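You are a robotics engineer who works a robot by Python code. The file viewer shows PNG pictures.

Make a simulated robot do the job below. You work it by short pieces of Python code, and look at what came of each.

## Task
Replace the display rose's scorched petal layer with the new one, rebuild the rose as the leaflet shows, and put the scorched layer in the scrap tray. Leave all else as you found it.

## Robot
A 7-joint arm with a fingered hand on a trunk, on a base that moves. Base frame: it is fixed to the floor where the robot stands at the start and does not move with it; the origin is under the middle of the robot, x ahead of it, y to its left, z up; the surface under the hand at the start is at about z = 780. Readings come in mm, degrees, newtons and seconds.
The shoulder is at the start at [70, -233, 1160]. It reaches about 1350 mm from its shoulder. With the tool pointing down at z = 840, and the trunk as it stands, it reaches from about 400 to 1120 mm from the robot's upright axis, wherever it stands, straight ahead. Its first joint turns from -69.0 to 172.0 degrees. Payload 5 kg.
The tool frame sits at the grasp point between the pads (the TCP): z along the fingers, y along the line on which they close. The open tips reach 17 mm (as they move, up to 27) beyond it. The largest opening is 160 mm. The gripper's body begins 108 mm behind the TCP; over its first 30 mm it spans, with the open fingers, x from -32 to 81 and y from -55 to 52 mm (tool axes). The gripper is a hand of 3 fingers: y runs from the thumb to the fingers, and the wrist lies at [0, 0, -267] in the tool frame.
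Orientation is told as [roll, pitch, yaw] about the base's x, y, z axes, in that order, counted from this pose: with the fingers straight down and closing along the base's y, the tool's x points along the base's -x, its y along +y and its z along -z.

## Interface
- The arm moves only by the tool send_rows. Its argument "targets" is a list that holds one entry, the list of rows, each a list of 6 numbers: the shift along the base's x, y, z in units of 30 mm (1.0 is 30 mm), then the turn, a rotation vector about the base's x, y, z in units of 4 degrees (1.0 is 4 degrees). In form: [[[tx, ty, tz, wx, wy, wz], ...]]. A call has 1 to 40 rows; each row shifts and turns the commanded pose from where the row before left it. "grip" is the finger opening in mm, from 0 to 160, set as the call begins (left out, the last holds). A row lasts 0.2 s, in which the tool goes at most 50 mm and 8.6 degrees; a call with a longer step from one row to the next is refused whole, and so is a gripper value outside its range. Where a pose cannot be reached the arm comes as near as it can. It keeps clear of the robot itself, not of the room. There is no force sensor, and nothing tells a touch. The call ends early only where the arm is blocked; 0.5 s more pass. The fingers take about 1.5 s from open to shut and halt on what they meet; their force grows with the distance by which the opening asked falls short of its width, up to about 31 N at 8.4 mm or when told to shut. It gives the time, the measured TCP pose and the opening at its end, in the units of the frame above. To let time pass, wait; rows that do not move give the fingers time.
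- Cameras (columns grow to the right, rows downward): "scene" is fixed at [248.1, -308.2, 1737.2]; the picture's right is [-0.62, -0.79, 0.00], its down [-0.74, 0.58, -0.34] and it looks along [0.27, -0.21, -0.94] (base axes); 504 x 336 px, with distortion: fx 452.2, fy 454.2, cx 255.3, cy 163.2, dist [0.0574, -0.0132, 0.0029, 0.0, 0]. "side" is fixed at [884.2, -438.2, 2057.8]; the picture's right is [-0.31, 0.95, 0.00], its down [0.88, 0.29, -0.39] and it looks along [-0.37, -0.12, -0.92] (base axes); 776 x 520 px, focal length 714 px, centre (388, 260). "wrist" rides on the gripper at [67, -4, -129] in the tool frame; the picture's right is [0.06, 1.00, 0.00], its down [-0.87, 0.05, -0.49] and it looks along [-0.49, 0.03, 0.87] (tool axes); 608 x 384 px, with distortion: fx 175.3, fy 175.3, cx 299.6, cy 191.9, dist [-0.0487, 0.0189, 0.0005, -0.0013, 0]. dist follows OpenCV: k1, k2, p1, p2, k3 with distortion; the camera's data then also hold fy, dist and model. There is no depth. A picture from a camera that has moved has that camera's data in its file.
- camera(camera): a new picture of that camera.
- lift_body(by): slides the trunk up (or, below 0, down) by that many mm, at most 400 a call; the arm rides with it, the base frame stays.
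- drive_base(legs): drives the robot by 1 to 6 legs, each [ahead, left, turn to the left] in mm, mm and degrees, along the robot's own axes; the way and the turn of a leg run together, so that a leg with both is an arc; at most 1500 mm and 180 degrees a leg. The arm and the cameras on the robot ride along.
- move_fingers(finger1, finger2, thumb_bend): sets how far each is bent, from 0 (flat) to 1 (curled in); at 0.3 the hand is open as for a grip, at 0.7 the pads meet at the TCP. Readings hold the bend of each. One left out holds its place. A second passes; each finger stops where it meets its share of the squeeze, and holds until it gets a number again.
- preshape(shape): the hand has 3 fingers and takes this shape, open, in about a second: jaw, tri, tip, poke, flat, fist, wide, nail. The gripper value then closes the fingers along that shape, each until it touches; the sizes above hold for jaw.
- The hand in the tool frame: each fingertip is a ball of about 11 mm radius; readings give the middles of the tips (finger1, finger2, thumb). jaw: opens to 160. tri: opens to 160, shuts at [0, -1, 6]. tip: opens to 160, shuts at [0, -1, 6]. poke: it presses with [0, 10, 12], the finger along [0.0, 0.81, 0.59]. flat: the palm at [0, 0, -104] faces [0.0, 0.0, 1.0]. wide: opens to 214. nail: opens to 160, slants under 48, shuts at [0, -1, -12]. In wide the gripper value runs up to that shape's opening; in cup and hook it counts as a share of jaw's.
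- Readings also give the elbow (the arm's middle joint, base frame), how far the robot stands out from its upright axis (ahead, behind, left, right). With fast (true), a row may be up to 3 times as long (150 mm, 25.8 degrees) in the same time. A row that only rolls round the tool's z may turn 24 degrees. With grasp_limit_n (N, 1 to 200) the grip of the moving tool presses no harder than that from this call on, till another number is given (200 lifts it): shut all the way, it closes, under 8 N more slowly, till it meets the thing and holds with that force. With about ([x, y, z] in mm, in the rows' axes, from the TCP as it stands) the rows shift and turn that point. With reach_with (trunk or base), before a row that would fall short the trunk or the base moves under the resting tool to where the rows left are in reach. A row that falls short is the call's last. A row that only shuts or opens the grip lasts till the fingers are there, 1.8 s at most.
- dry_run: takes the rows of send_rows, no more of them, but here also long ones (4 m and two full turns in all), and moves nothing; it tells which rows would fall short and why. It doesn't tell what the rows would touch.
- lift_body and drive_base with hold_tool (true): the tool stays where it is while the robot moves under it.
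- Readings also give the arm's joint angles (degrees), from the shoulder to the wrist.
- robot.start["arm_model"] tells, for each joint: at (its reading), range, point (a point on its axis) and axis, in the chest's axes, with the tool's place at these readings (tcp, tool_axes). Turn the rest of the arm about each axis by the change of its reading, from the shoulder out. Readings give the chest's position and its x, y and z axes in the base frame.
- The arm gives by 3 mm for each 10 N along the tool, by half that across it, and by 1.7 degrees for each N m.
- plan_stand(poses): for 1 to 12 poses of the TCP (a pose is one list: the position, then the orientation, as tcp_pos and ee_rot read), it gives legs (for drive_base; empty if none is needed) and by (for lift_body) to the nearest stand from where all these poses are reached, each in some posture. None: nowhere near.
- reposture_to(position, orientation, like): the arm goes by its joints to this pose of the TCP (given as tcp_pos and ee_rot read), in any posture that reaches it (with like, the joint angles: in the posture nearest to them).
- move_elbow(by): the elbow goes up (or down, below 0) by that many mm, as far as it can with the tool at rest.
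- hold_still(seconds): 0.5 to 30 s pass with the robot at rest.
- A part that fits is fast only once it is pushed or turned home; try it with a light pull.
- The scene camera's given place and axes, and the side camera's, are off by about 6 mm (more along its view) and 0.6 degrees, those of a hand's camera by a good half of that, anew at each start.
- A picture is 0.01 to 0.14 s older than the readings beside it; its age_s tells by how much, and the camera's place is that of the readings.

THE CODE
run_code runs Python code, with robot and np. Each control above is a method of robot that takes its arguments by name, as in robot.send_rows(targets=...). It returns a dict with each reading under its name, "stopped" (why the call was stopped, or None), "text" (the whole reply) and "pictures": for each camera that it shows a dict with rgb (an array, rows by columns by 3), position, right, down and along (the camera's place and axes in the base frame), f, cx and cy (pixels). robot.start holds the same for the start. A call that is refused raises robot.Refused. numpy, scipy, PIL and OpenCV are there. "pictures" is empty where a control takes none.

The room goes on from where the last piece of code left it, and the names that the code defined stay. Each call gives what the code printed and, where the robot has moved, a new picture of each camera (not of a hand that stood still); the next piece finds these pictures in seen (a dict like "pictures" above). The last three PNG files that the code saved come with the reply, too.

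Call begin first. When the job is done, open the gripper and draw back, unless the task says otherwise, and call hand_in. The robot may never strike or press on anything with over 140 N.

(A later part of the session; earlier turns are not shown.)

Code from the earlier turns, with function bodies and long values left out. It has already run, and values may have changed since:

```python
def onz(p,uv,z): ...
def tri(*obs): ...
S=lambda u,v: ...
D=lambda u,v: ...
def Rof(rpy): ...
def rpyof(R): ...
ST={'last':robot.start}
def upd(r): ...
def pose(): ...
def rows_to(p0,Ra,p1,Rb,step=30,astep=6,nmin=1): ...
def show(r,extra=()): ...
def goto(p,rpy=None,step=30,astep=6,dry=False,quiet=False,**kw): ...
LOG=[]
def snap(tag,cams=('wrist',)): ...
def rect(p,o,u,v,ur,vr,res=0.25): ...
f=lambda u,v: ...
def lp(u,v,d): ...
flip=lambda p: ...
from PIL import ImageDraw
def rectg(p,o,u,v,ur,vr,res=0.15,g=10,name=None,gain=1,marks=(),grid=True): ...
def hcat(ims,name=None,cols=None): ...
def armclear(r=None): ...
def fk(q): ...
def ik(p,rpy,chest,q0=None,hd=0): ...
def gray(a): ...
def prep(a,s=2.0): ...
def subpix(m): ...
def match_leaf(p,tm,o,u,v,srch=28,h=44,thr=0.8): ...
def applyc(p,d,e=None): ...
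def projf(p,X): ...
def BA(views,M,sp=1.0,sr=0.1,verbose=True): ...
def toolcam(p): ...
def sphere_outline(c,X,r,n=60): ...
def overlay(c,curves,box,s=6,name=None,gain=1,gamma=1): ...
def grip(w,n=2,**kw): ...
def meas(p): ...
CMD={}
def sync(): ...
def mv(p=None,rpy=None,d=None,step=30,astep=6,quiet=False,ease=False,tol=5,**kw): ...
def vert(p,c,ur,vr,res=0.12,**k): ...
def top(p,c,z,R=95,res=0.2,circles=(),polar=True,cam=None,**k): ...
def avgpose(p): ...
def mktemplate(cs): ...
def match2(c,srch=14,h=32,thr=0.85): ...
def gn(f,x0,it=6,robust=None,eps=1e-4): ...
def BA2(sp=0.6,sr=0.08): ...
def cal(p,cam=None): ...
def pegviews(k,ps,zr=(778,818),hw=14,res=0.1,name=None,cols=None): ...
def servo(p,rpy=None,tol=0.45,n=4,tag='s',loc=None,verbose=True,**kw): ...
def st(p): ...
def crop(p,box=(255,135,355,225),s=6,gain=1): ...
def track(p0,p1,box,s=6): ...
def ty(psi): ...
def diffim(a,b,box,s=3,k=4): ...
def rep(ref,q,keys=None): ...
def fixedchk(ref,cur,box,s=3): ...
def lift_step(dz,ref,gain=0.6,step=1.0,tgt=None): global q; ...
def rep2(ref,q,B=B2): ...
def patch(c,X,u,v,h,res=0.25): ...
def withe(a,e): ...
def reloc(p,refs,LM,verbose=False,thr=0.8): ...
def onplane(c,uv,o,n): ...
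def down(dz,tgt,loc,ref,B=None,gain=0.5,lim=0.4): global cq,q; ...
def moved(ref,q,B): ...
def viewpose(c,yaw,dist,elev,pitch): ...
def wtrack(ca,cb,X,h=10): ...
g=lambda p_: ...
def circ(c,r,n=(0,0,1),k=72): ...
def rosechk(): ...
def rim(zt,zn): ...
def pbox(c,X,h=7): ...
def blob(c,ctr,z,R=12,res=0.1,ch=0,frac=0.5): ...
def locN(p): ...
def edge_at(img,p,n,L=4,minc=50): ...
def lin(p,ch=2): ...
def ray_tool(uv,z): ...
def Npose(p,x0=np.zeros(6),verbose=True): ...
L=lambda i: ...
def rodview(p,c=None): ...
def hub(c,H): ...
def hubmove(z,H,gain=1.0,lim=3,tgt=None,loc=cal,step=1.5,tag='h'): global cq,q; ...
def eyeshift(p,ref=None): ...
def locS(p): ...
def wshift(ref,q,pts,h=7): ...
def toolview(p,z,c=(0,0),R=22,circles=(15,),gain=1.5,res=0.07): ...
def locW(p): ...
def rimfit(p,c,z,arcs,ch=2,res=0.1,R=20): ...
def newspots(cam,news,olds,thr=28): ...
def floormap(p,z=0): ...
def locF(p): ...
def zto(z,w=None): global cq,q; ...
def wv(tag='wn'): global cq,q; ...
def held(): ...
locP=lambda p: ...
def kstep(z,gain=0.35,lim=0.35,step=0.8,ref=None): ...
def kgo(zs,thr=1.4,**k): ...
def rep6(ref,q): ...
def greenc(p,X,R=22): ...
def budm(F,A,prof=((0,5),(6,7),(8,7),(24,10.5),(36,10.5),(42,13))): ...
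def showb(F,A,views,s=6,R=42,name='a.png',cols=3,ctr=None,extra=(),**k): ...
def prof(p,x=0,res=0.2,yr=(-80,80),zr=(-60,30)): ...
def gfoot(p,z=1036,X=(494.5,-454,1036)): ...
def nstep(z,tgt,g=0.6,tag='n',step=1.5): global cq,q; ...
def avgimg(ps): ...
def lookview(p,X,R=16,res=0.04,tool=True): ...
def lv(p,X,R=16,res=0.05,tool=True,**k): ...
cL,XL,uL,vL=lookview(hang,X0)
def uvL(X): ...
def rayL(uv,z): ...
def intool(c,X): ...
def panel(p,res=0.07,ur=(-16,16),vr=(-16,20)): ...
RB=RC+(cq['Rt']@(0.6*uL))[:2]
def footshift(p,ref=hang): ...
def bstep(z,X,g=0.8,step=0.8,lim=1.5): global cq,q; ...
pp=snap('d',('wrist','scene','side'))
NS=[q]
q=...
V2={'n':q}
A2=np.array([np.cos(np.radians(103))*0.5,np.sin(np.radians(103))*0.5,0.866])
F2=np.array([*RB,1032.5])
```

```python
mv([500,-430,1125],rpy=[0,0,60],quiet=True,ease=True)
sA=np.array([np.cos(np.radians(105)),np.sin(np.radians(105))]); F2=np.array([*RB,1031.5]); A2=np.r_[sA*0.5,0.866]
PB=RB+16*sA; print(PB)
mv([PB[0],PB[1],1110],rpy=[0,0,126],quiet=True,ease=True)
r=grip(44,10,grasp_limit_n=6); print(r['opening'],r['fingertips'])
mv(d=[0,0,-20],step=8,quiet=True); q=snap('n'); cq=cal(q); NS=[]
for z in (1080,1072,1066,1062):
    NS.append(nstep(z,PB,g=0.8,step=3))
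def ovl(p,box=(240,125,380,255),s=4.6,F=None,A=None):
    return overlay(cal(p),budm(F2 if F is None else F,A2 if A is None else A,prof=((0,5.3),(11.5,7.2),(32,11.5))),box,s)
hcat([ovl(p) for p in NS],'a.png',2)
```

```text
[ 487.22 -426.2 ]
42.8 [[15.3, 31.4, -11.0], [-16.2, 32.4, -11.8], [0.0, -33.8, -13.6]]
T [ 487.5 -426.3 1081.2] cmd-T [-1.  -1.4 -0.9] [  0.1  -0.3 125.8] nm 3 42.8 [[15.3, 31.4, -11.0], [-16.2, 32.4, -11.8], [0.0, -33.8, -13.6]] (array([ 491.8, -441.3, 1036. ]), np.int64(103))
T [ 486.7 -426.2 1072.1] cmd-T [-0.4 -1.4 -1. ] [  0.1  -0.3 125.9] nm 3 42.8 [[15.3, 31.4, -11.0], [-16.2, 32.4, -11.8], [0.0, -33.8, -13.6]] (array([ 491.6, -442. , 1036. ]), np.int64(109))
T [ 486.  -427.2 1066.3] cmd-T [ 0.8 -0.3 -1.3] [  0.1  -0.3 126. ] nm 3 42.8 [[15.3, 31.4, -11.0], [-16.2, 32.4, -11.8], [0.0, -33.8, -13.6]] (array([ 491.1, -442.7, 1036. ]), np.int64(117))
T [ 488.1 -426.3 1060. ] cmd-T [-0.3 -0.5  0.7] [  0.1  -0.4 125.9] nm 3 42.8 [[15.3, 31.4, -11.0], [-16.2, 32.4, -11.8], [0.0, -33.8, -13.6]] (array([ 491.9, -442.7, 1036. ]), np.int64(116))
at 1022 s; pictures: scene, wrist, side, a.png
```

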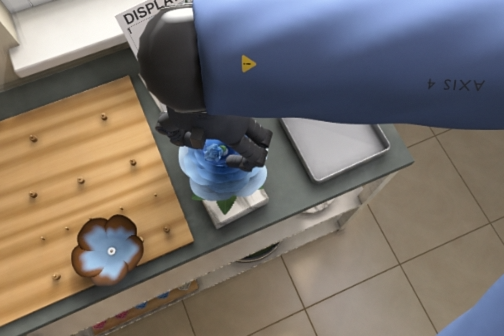

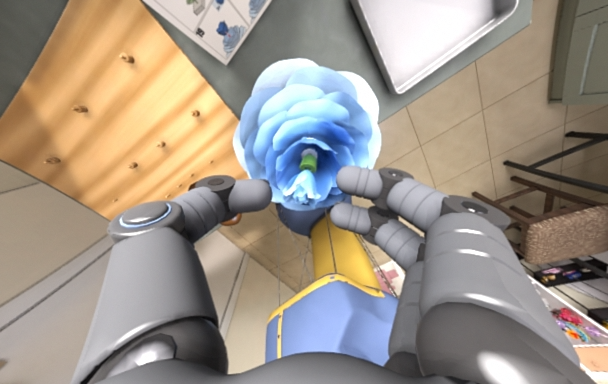

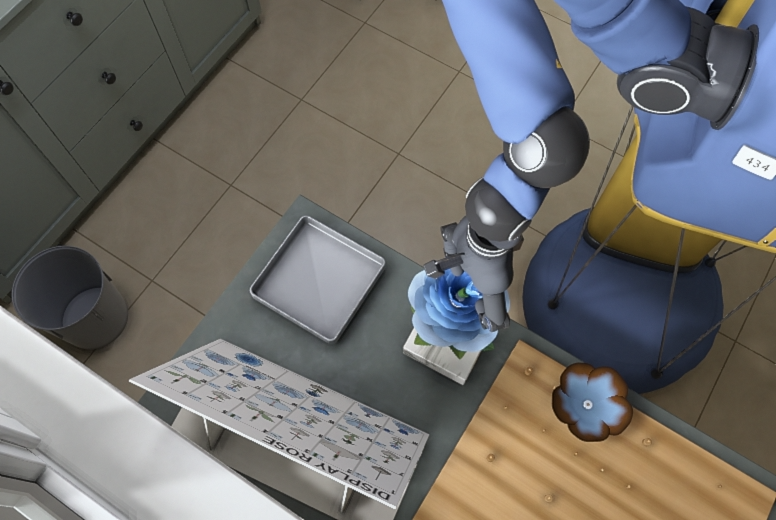

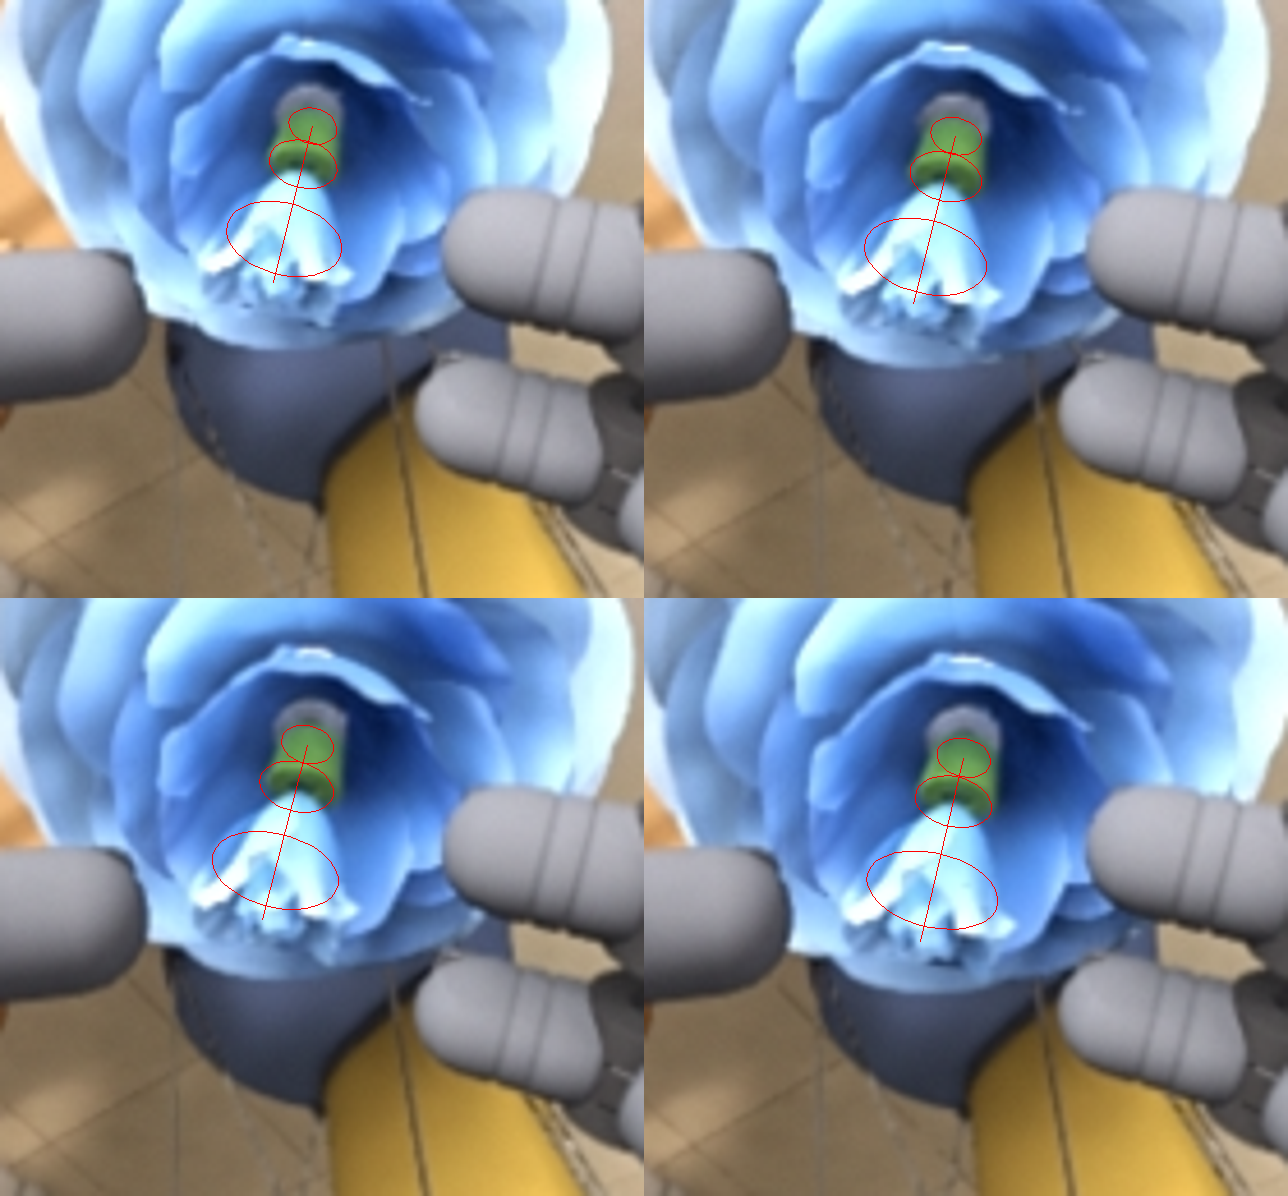

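```python
NS=[nstep(1058.7,RB+16.5*sA+[0.3,0],g=0.5)]
for w in (36,30,25,21,17):
    r=grip(w,7,grasp_limit_n=6); q=snap('c2'); cq=cal(q); NS.append(q)
    print(w,r['opening'],r['fingertips'],'T',cq['T'].round(1),gfoot(q,1038,[*RB,1038]))
    if r['opening']>w+2.5: break
hcat([ovl(p,(255,135,365,245),4.2) for p in NS],'a.png',3)
```

```text
T [ 487.6 -425.2 1059.9] cmd-T [-0.2 -1.3 -0.5] [  0.1  -0.3 125.9] nm 3 42.8 [[15.3, 31.4, -11.0], [-16.2, 32.4, -11.8], [0.0, -33.8, -13.6]] (array([ 491.3, -442.8, 1036. ]), np.int64(109))
36 36.4 [[15.4, 29.0, -12.3], [-15.1, 28.4, -11.7], [0.1, -30.6, -14.2]] T [ 487.7 -425.3 1060. ] (array([ 490.8, -440.1, 1038. ]), np.int64(216))
30 30.2 [[14.8, 25.2, -11.7], [-15.7, 26.2, -12.5], [-0.4, -27.1, -13.4]] T [ 487.7 -425.3 1059.9] (array([ 490.9, -440.2, 1038. ]), np.int64(209))
25 24.6 [[14.6, 23.1, -10.7], [-14.5, 23.1, -11.7], [0.0, -25.2, -12.4]] T [ 487.7 -425.3 1059.9] (array([ 490.9, -440.2, 1038. ]), np.int64(212))
21 20.3 [[14.8, 20.1, -12.9], [-14.7, 21.3, -11.6], [-0.5, -21.9, -14.3]] T [ 487.6 -425.2 1060.3] (array([ 490.9, -440.7, 1038. ]), np.int64(199))
17 18.2 [[15.0, 16.3, -13.4], [-14.7, 20.9, -10.9], [-0.5, -20.7, -13.6]] T [ 487.6 -425.2 1060.3] (array([ 491. , -440.6, 1038. ]), np.int64(198))
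at 1032 s; pictures: scene, wrist, side, a.png
```

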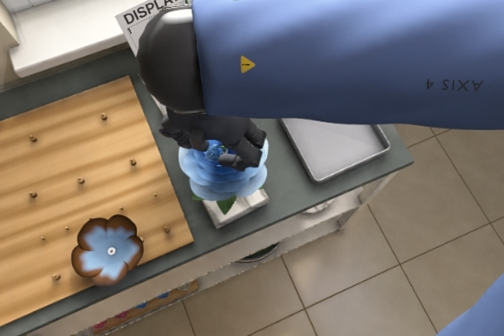

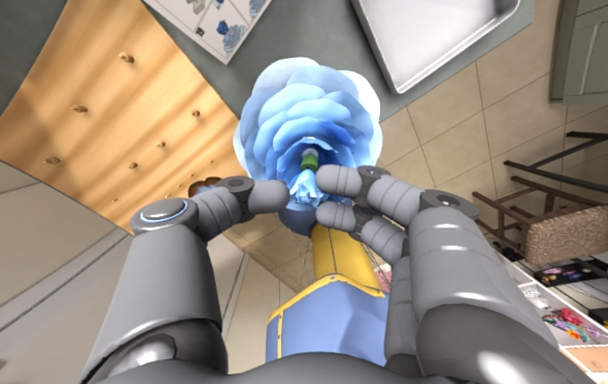

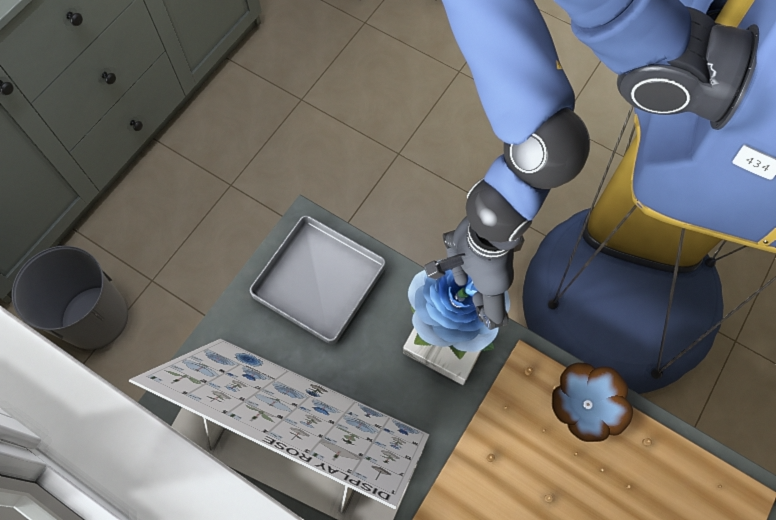

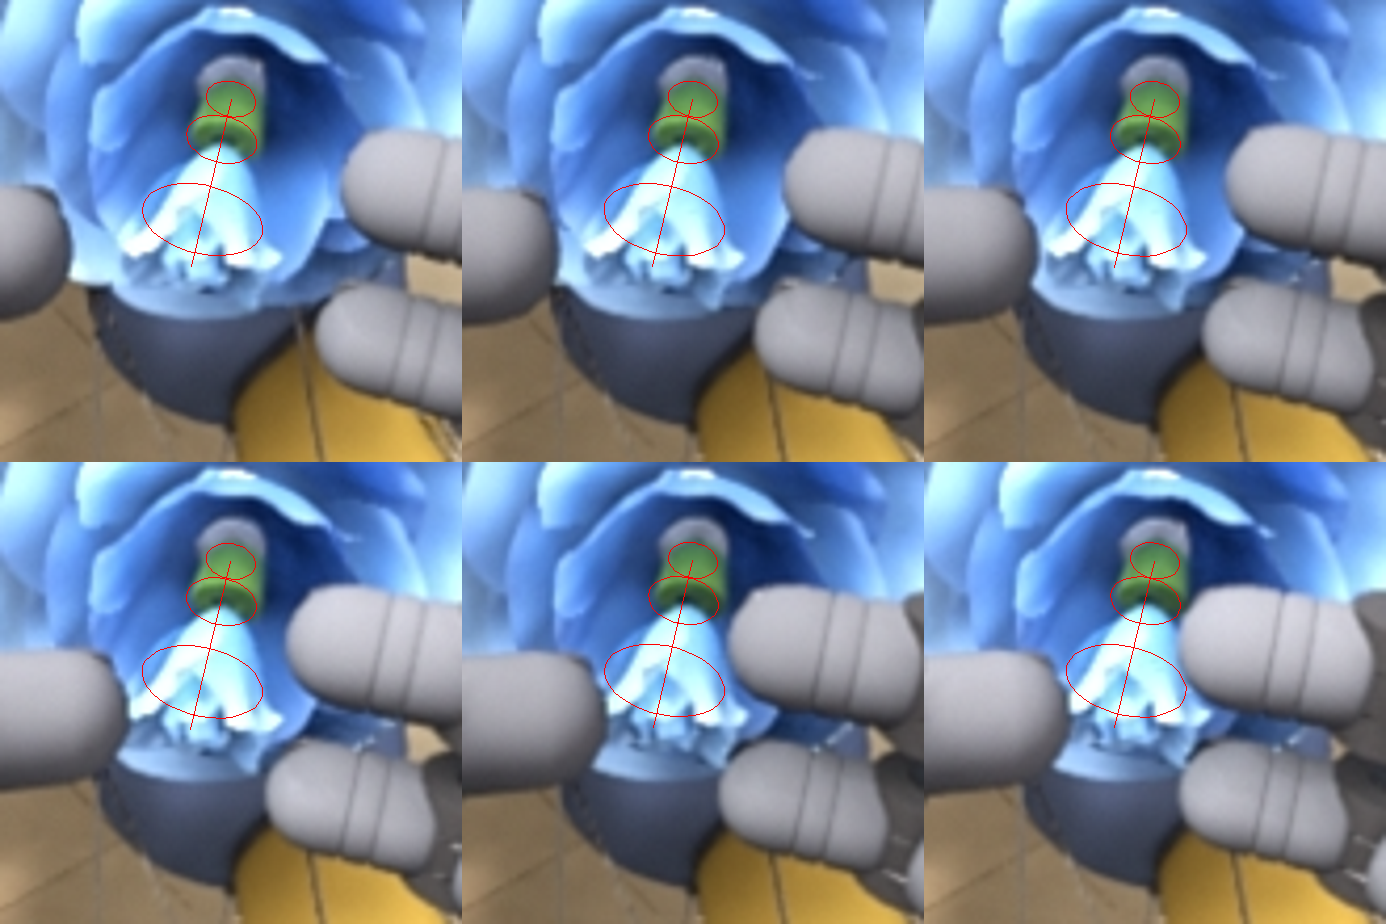

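```python
T0=cq['T'].copy(); NS=[q]
def arcpt(ds,s0=21,z0=28.8):
    R=np.hypot(s0,z0); return T0+np.r_[-ds*sA,np.sqrt(R*R-(s0-ds)**2)-z0-0.4]
def gstep(P,g=1.0,step=0.8,tag='b2',gz=1.0):
    global q,cq
    d=(P-cq['T'])*np.array([g,g,gz]); mv(d=d,step=step,quiet=True); q=snap(tag); cq=cal(q); r=ST['last']
    print('T',cq['T'].round(1),'rod in tool',intool(cq,[*RB,1034]).round(1),'cmd-T',(CMD['p']-cq['T']).round(1),'nm',cq['nm'],r['opening'],r['fingertips'],gfoot(q,1038,[*RB,1038])[0]); return q
def ostep(P,step=0.8,tag='b2'):
    """open loop: commanded pose = P + fixed offset"""
    global q,cq
    mv(P+OFF,step=step,quiet=True); q=snap(tag); cq=cal(q); r=ST['last']
    print('T',cq['T'].round(1),'rod in tool',intool(cq,[*RB,1034]).round(1),'cmd-T',(CMD['p']-cq['T']).round(1),'nm',cq['nm'],r['opening'],r['fingertips'],gfoot(q,1038,[*RB,1038])[0]); return q
OFF=CMD['p']-cq['T']; print(OFF)
for ds in (2.5,5,8):
    NS.append(ostep(arcpt(ds)))
rosechk()
hcat([panel(p,res=0.145,ur=(-25,25),vr=(-45,30)) for p in NS],'a.png')
```

```text
[-0.23 -1.26 -0.86]
T [ 488.1 -428.  1061.8] rod in tool [13.2  5.3 27.7] cmd-T [-0.  -0.9 -1.2] nm 3 18.2 [[15.0, 16.3, -13.4], [-14.7, 20.9, -10.9], [-0.4, -22.8, -13.2]] [ 491.4 -441.5 1038. ]
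T [ 489.7 -429.5 1062.1] rod in tool [11.1  5.7 28. ] cmd-T [-1.  -1.8 -0.1] nm 3 18.2 [[15.0, 16.3, -13.4], [-14.5, 21.3, -11.7], [-0.4, -22.8, -13.2]] [ 492.2 -441.5 1038. ]
T [ 491.3 -432.3 1063.4] rod in tool [ 7.7  5.4 29.4] cmd-T [-1.9 -1.9 -0. ] nm 3 18.1 [[15.0, 16.3, -13.4], [-14.5, 21.3, -11.7], [-0.4, -22.8, -13.2]] [ 492.9 -442.2 1038. ]
   base [0.25, 0.01, 0.99] [0.16, -0.01, 0.99] L1 [0.06, 0.25, 0.86] [0.48, -0.18, 0.82]
at 1035 s; pictures: scene, wrist, side, a.png
```

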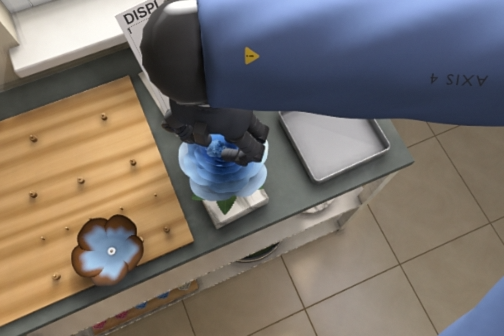

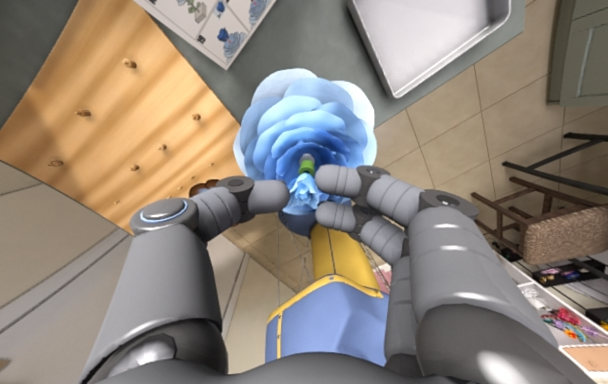

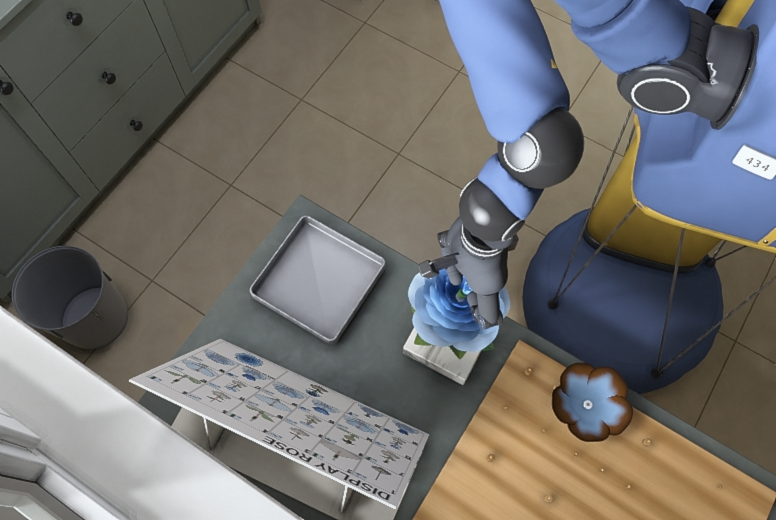

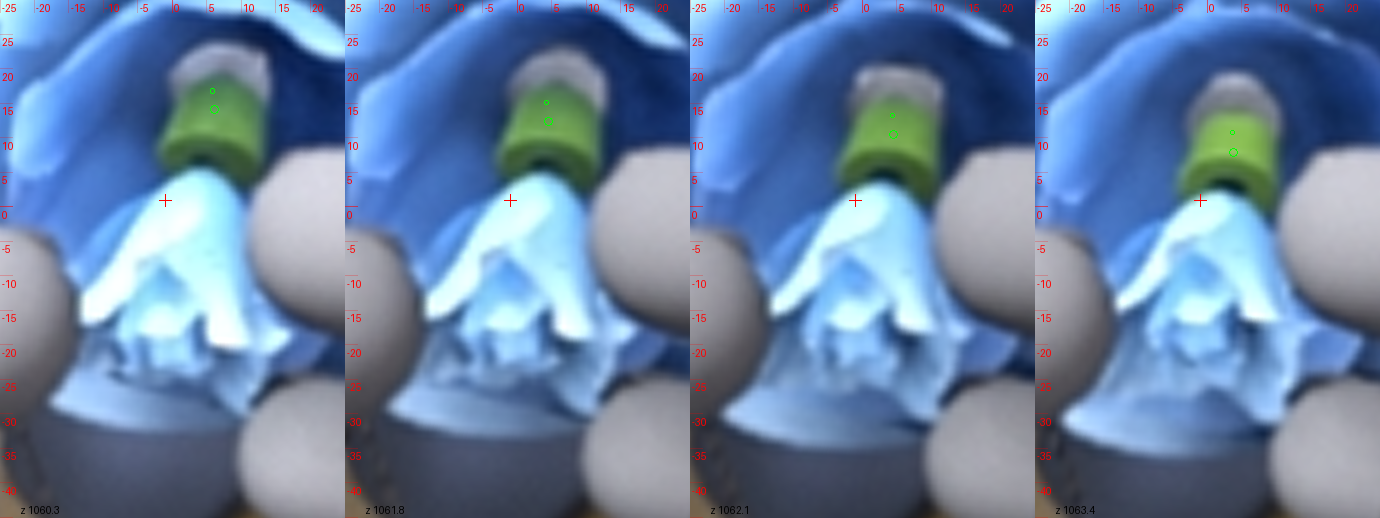

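```python
NS=[q]; OFF=np.array([-1.0,-1.4,-0.4])
def Tfor(xy,z): return np.r_[RB-(cq['Rt']@np.array([xy[0],xy[1],z-1034]))[:2],z]
for xy,z in (((4.7,4.3),1064.7),((1.7,3.3),1065.5),((-1.0,2.3),1065.9)):
    NS.append(ostep(Tfor(xy,z)))
rosechk()
hcat([panel(p,res=0.145,ur=(-25,25),vr=(-45,30)) for p in NS],'a.png')
```

```text
T [ 492.5 -435.9 1064.2] rod in tool [ 4.2  4.3 30.2] cmd-T [-1.2 -1.   0.1] nm 3 18.2 [[15.0, 16.3, -13.4], [-14.5, 21.3, -11.7], [-0.6, -21.0, -13.1]] [ 493.2 -443.4 1038. ]
T [ 493.  -438.8 1066.9] rod in tool [ 1.6  3.  32.9] cmd-T [-0.8 -1.1 -1.8] nm 5 18.3 [[15.0, 16.3, -13.4], [-14.5, 21.3, -11.7], [-0.6, -21.0, -13.1]] [ 492.3 -443.5 1038. ]
T [ 494.3 -441.5 1066.1] rod in tool [-1.4  2.5 32.1] cmd-T [-1.4 -1.2 -0.6] nm 5 18.0 [[15.0, 16.3, -13.4], [-14.1, 20.1, -11.4], [-0.6, -21.0, -13.1]] [ 493.4 -444.3 1038. ]
   base [0.25, 0.01, 0.99] [0.17, -0.02, 0.99] L1 [0.1, 0.31, 0.85] [0.47, -0.17, 0.83]
at 1039 s; pictures: scene, wrist, side, a.png
```

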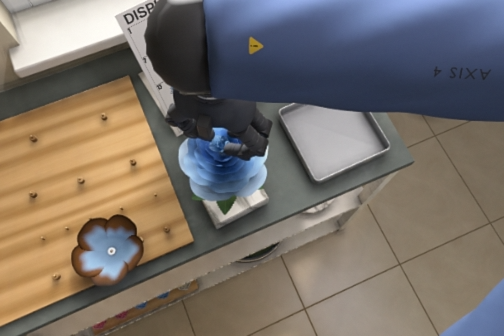

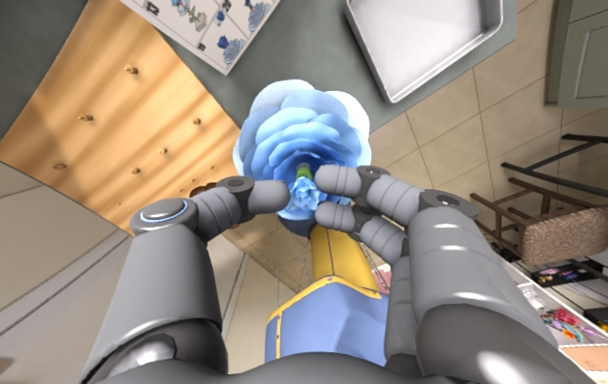

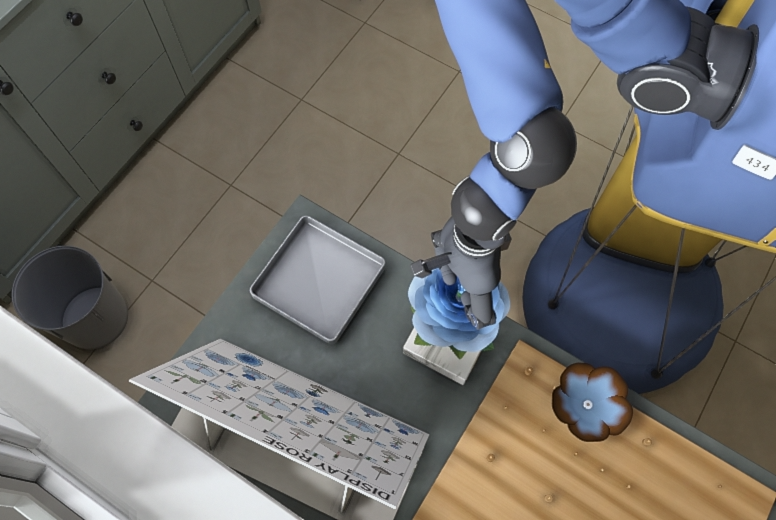

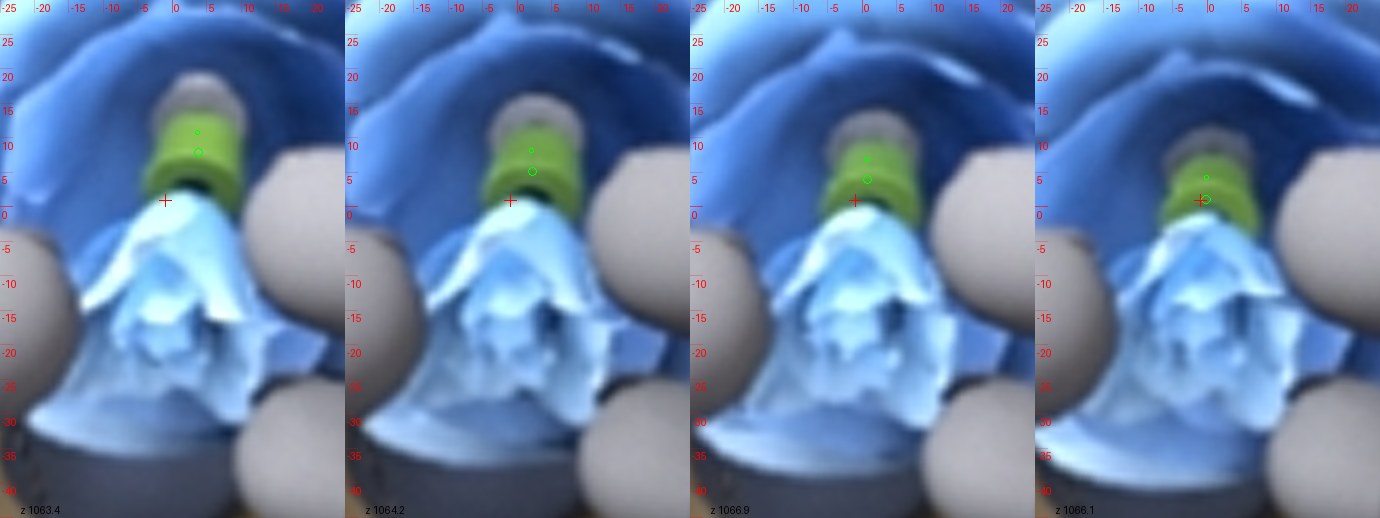

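```python
bq=[l for l in LOG if l['tag']=='b' and l['cam']=='wrist' and l['tcp'][2]>1060 and abs(l['rot'][2]-126)<2]
def budT(F,Hd,p,prof=((0,5.3),(11.5,7.2))):
    c=cal(p); A=np.array(Hd,float)-F
    return [[uvL(intool(c,x)) for x in cu] for cu in budm(np.array(F,float),A,prof=prof)]
def panel2(p,F=None,Hd=None,res=0.06,ur=(-14,14),vr=(-26,18),gain=1.2):
    c=cal(p); im=rectg(toolcam(p),XL,uL,vL,ur,vr,res,g=5,grid=False,gain=gain); d=ImageDraw.Draw(im)
    t=np.linspace(0,2*np.pi,40); cs=[[uvL(intool(c,[RB[0]+7.8*np.cos(a),RB[1]+7.8*np.sin(a),1021])) for a in t]]
    if F is not None: cs+=budT(F,Hd,p)
    for k,cu in enumerate(cs): d.line([((u-ur[0])/res,(vr[1]-v)/res) for u,v in cu],fill=(255,0,0) if k else (255,255,0))
    d.text((20,im.height-14),'z %.1f'%c['T'][2],fill=(0,0,0)); return im
ca=cal(bq[4]); print([round(cal(l)['T'][2],1) for l in bq])
hcat([panel2(bq[4],np.r_[RB,1033.5],ca['T']+ca['Rt']@[-6.5,0,0]),panel2(NS[2],np.r_[RB,1031.5],cal(NS[2])['T']+cal(NS[2])['Rt']@[-2.5,0,0]),panel2(q,np.r_[RB,1031],cq['T']+cq['Rt']@[-2,0,0])],'a.png')
```

```text
[np.float64(1072.0), np.float64(1072.0), np.float64(1071.2), np.float64(1068.6), np.float64(1067.3), np.float64(1066.2), np.float64(1066.6), np.float64(1070.2), np.float64(1070.5)]
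at 1039 s; pictures: a.png
```

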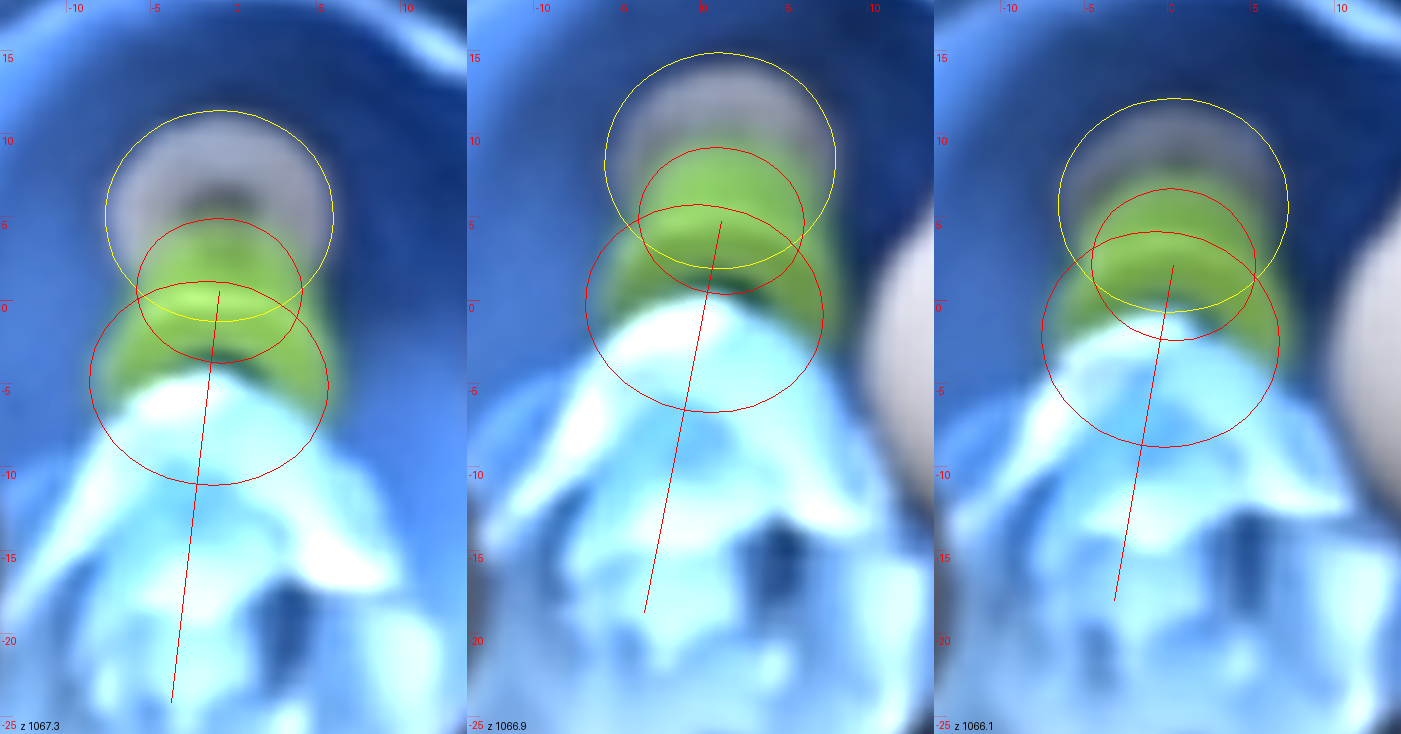

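```python
NS=[q]
NS.append(gstep(Tfor((-1.4,1.4),1065.8),g=1))
NS.append(gstep(Tfor((-1.4,0.6),1065.0),g=1))
r=grip(13,8,grasp_limit_n=8); q=snap('b2'); cq=cal(q); NS.append(q); print(r['opening'],r['fingertips'],intool(cq,[*RB,1034]).round(1))
rosechk()
hcat([panel2(p,np.r_[RB,1030.5],np.r_[RB,1060],res=0.09,ur=(-15.5,15.5),vr=(-38,18)) for p in NS],'a.png')
```

```text
T [ 493.4 -441.9 1065.9] rod in tool [-1.2  1.5 31.9] cmd-T [-1.3 -1.4 -0.7] nm 5 18.3 [[15.0, 16.3, -13.4], [-14.1, 20.1, -11.4], [0.1, -21.5, -13.9]] [ 493.2 -444.3 1038. ]
T [ 493.2 -443.2 1066.2] rod in tool [-2.1  0.6 32.2] cmd-T [-1.7 -0.8 -1.9] nm 5 18.4 [[15.0, 16.3, -13.4], [-14.7, 21.5, -12.5], [0.1, -21.5, -13.9]] [ 493.4 -444.4 1038. ]
16.9 [[15.1, 14.9, -13.1], [-14.8, 20.9, -10.1], [-0.3, -20.8, -12.1]] [-1.9  0.8 32.4]
   base [0.26, 0.0, 0.99] [0.17, -0.02, 0.99] L1 [0.11, 0.3, 0.85] [0.48, -0.17, 0.83]
at 1042 s; pictures: scene, wrist, side, a.png
```

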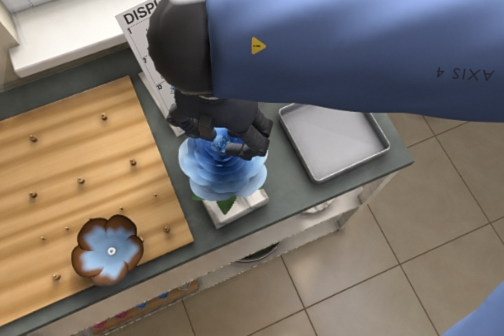

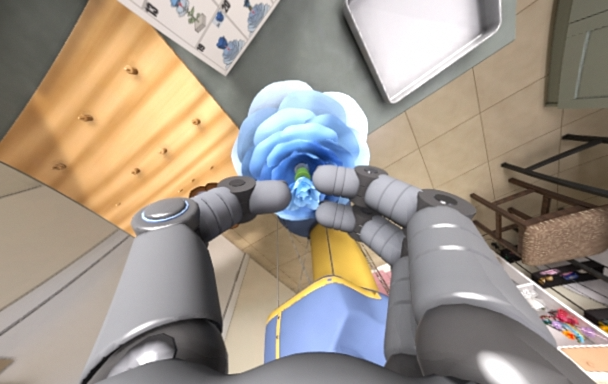

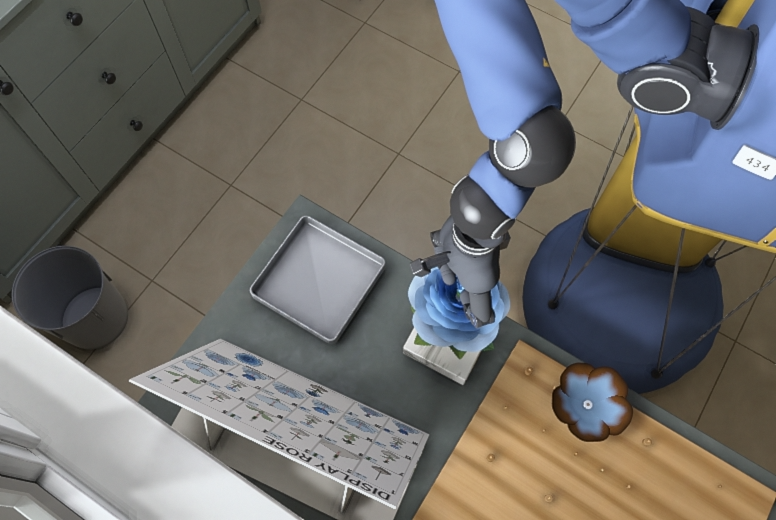

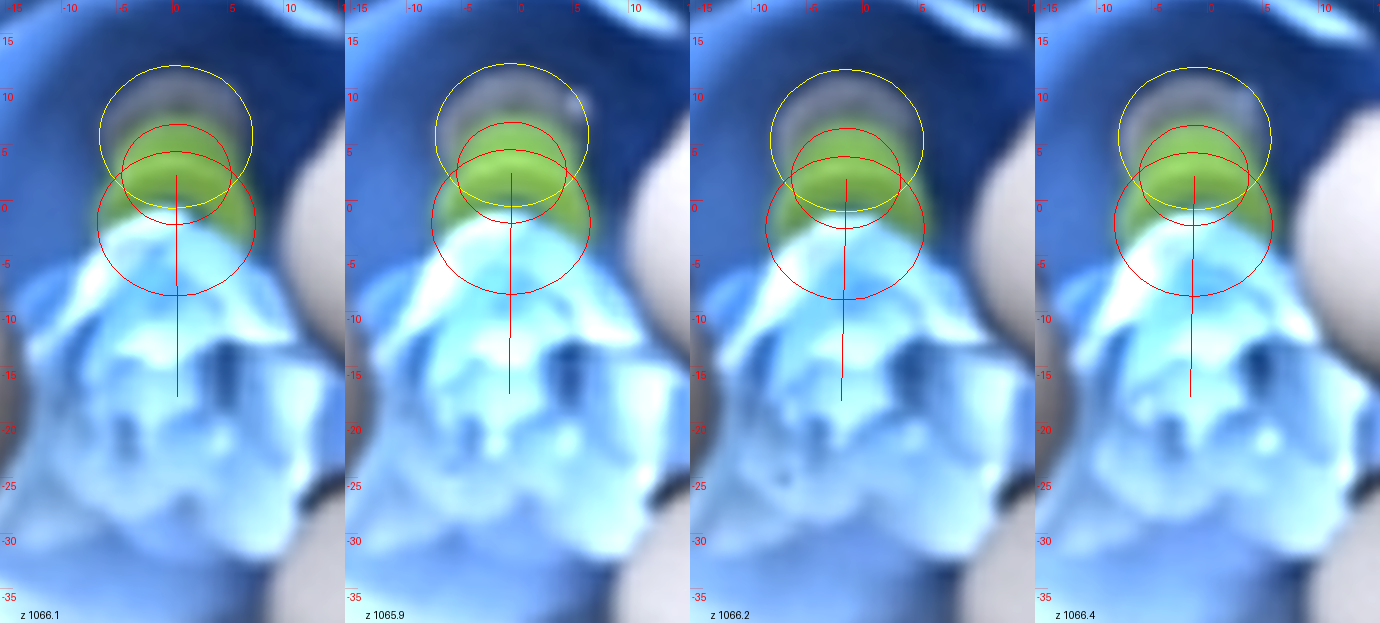

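```python
NS=[q]; XH=np.array([-1.7,0.8])
def pstep(dz,g=0.4):
    global q,cq
    e=np.clip((Tfor(XH,cq['T'][2])-cq['T'])[:2]*g,-0.5,0.5); mv(d=[e[0],e[1],dz],step=0.6,quiet=True,tol=9); q=rosechk(); cq=cal(q); r=ST['last']
    print('z',cq['T'][2].round(1),'rod',intool(cq,[*RB,1034]).round(1),'cmd-T',(CMD['p']-cq['T']).round(1),rpyof(cq['Rt']).round(1),'nm',cq['nm'],r['opening'],r['fingertips']); return q
for i in range(3):
    NS.append(pstep(-1.0))
    if CMD['p'][2]-cq['T'][2]<-4.5: break
hcat([panel2(p,np.r_[RB,cal(p)['T'][2]-35.9],np.r_[RB,1080],res=0.09,ur=(-15.5,15.5),vr=(-38,18)) for p in NS],'a.png')
```

```text
base [0.26, 0.0, 0.99] [0.17, -0.02, 0.99] L1 [0.1, 0.26, 0.86] [0.47, -0.18, 0.83]
z 1065.8 rod [-1.2  0.5 31.8] cmd-T [-1.2 -1.5 -2.5] [  0.   -0.3 125.9] nm 5 17.3 [[15.1, 14.9, -13.1], [-14.8, 20.9, -10.1], [-0.2, -20.9, -13.6]]
   base [0.25, 0.01, 0.99] [0.17, -0.02, 0.99] L1 [0.1, 0.27, 0.85] [0.47, -0.17, 0.83]
z 1065.1 rod [-1.8  0.7 31.1] cmd-T [-1.5 -1.1 -2.8] [  0.   -0.4 125.9] nm 5 17.5 [[15.1, 14.9, -13.1], [-14.8, 20.9, -10.1], [0.5, -19.9, -14.4]]
   base [0.25, 0.01, 0.99] [0.17, -0.02, 0.99] L1 [0.1, 0.26, 0.86] [0.47, -0.17, 0.83]
z 1064.3 rod [-2.2  0.8 30.3] cmd-T [-1.8 -0.8 -3. ] [  0.   -0.4 125.9] nm 5 17.7 [[15.1, 14.9, -13.1], [-14.2, 20.8, -12.0], [0.5, -19.9, -14.4]]
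at 1044 s; pictures: scene, wrist, side, a.png
```

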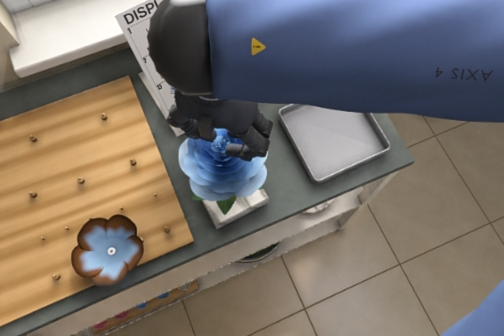

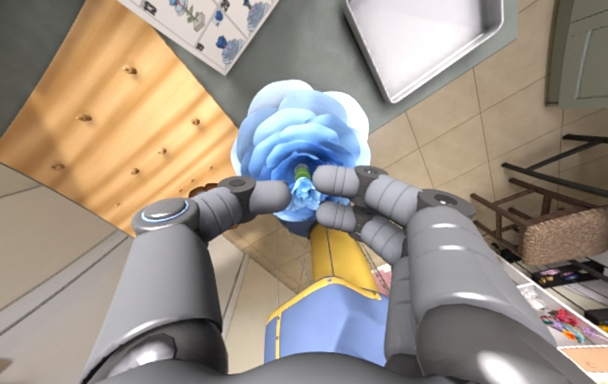

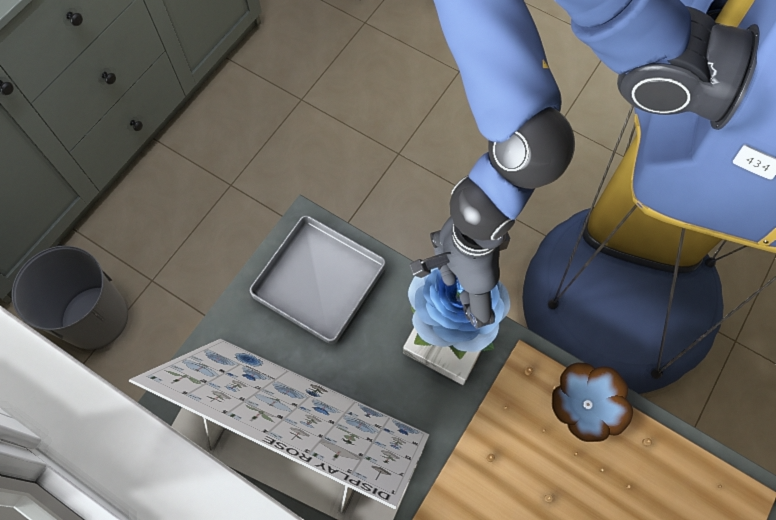

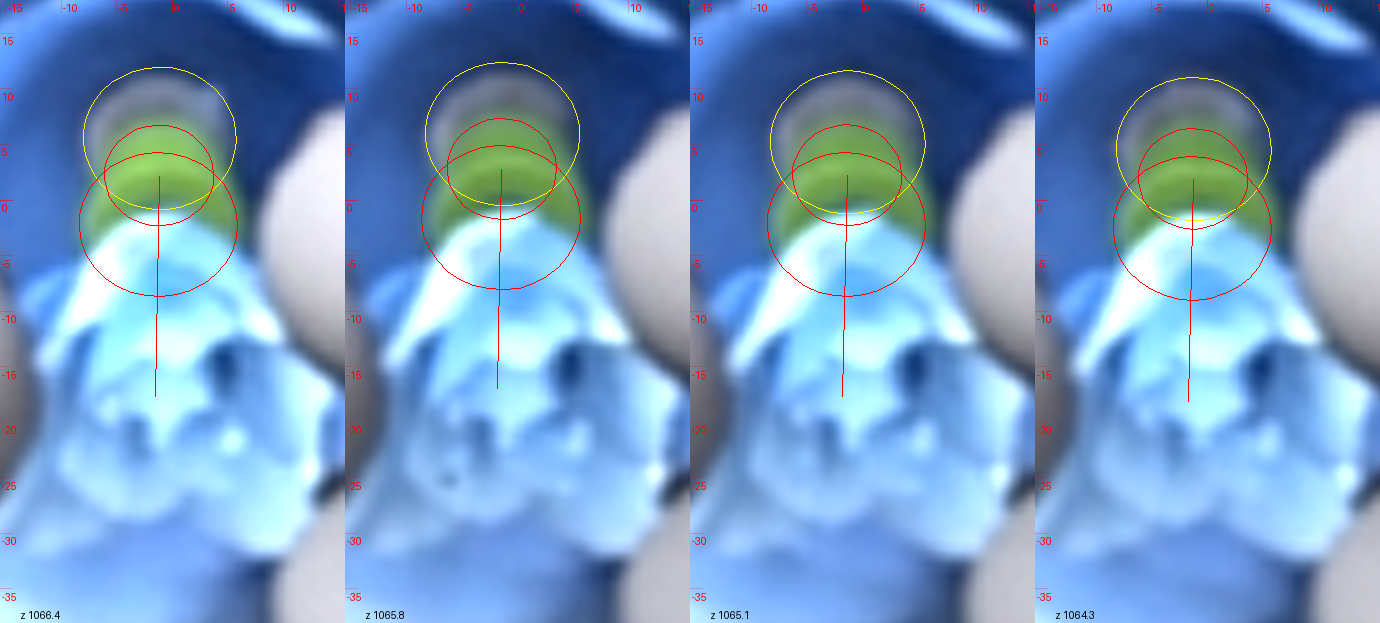

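```python
NS=[q]
for i in range(5):
    NS.append(pstep(-1.0))
    if CMD['p'][2]-cq['T'][2]<-5.0: break
hcat([panel2(p,np.r_[RB,cal(p)['T'][2]-35.9],np.r_[RB,1080],res=0.085,ur=(-19,19),vr=(-38,18)) for p in NS],'a.png',3)
```

```text
base [0.25, 0.0, 0.99] [0.17, -0.02, 0.99] L1 [0.1, 0.27, 0.85] [0.47, -0.17, 0.83]
z 1064.0 rod [-1.8  0.7 30. ] cmd-T [-1.6 -0.9 -3.7] [  0.   -0.4 125.9] nm 5 18.0 [[15.1, 14.9, -13.1], [-14.2, 20.8, -12.0], [0.5, -19.9, -14.4]]
   base [0.25, 0.0, 0.99] [0.17, -0.02, 0.99] L1 [0.1, 0.3, 0.85] [0.47, -0.17, 0.83]
z 1062.7 rod [-2.3  1.2 28.7] cmd-T [-2.4 -0.7 -3.4] [  0.1  -0.5 125.9] nm 5 18.1 [[15.1, 14.9, -13.1], [-14.2, 20.8, -12.0], [0.5, -19.9, -14.4]]
   base [0.25, 0.01, 0.99] [0.17, -0.02, 0.99] L1 [0.1, 0.27, 0.85] [0.47, -0.17, 0.83]
z 1062.5 rod [-1.8  1.3 28.5] cmd-T [-2.3 -1.  -4.2] [ -0.   -0.5 125.9] nm 5 18.2 [[15.1, 14.9, -13.1], [-14.2, 20.8, -12.0], [0.5, -19.9, -14.4]]
   base [0.25, 0.01, 0.99] [0.17, -0.01, 0.99] L1 [0.1, 0.27, 0.86] [0.47, -0.18, 0.83]
z 1062.5 rod [-1.8  1.3 28.5] cmd-T [-2.5 -1.2 -5.2] [ -0.   -0.5 125.9] nm 5 18.2 [[15.1, 14.9, -13.1], [-14.2, 20.8, -12.0], [0.5, -19.9, -14.4]]
at 1046 s; pictures: scene, wrist, side, a.png
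```

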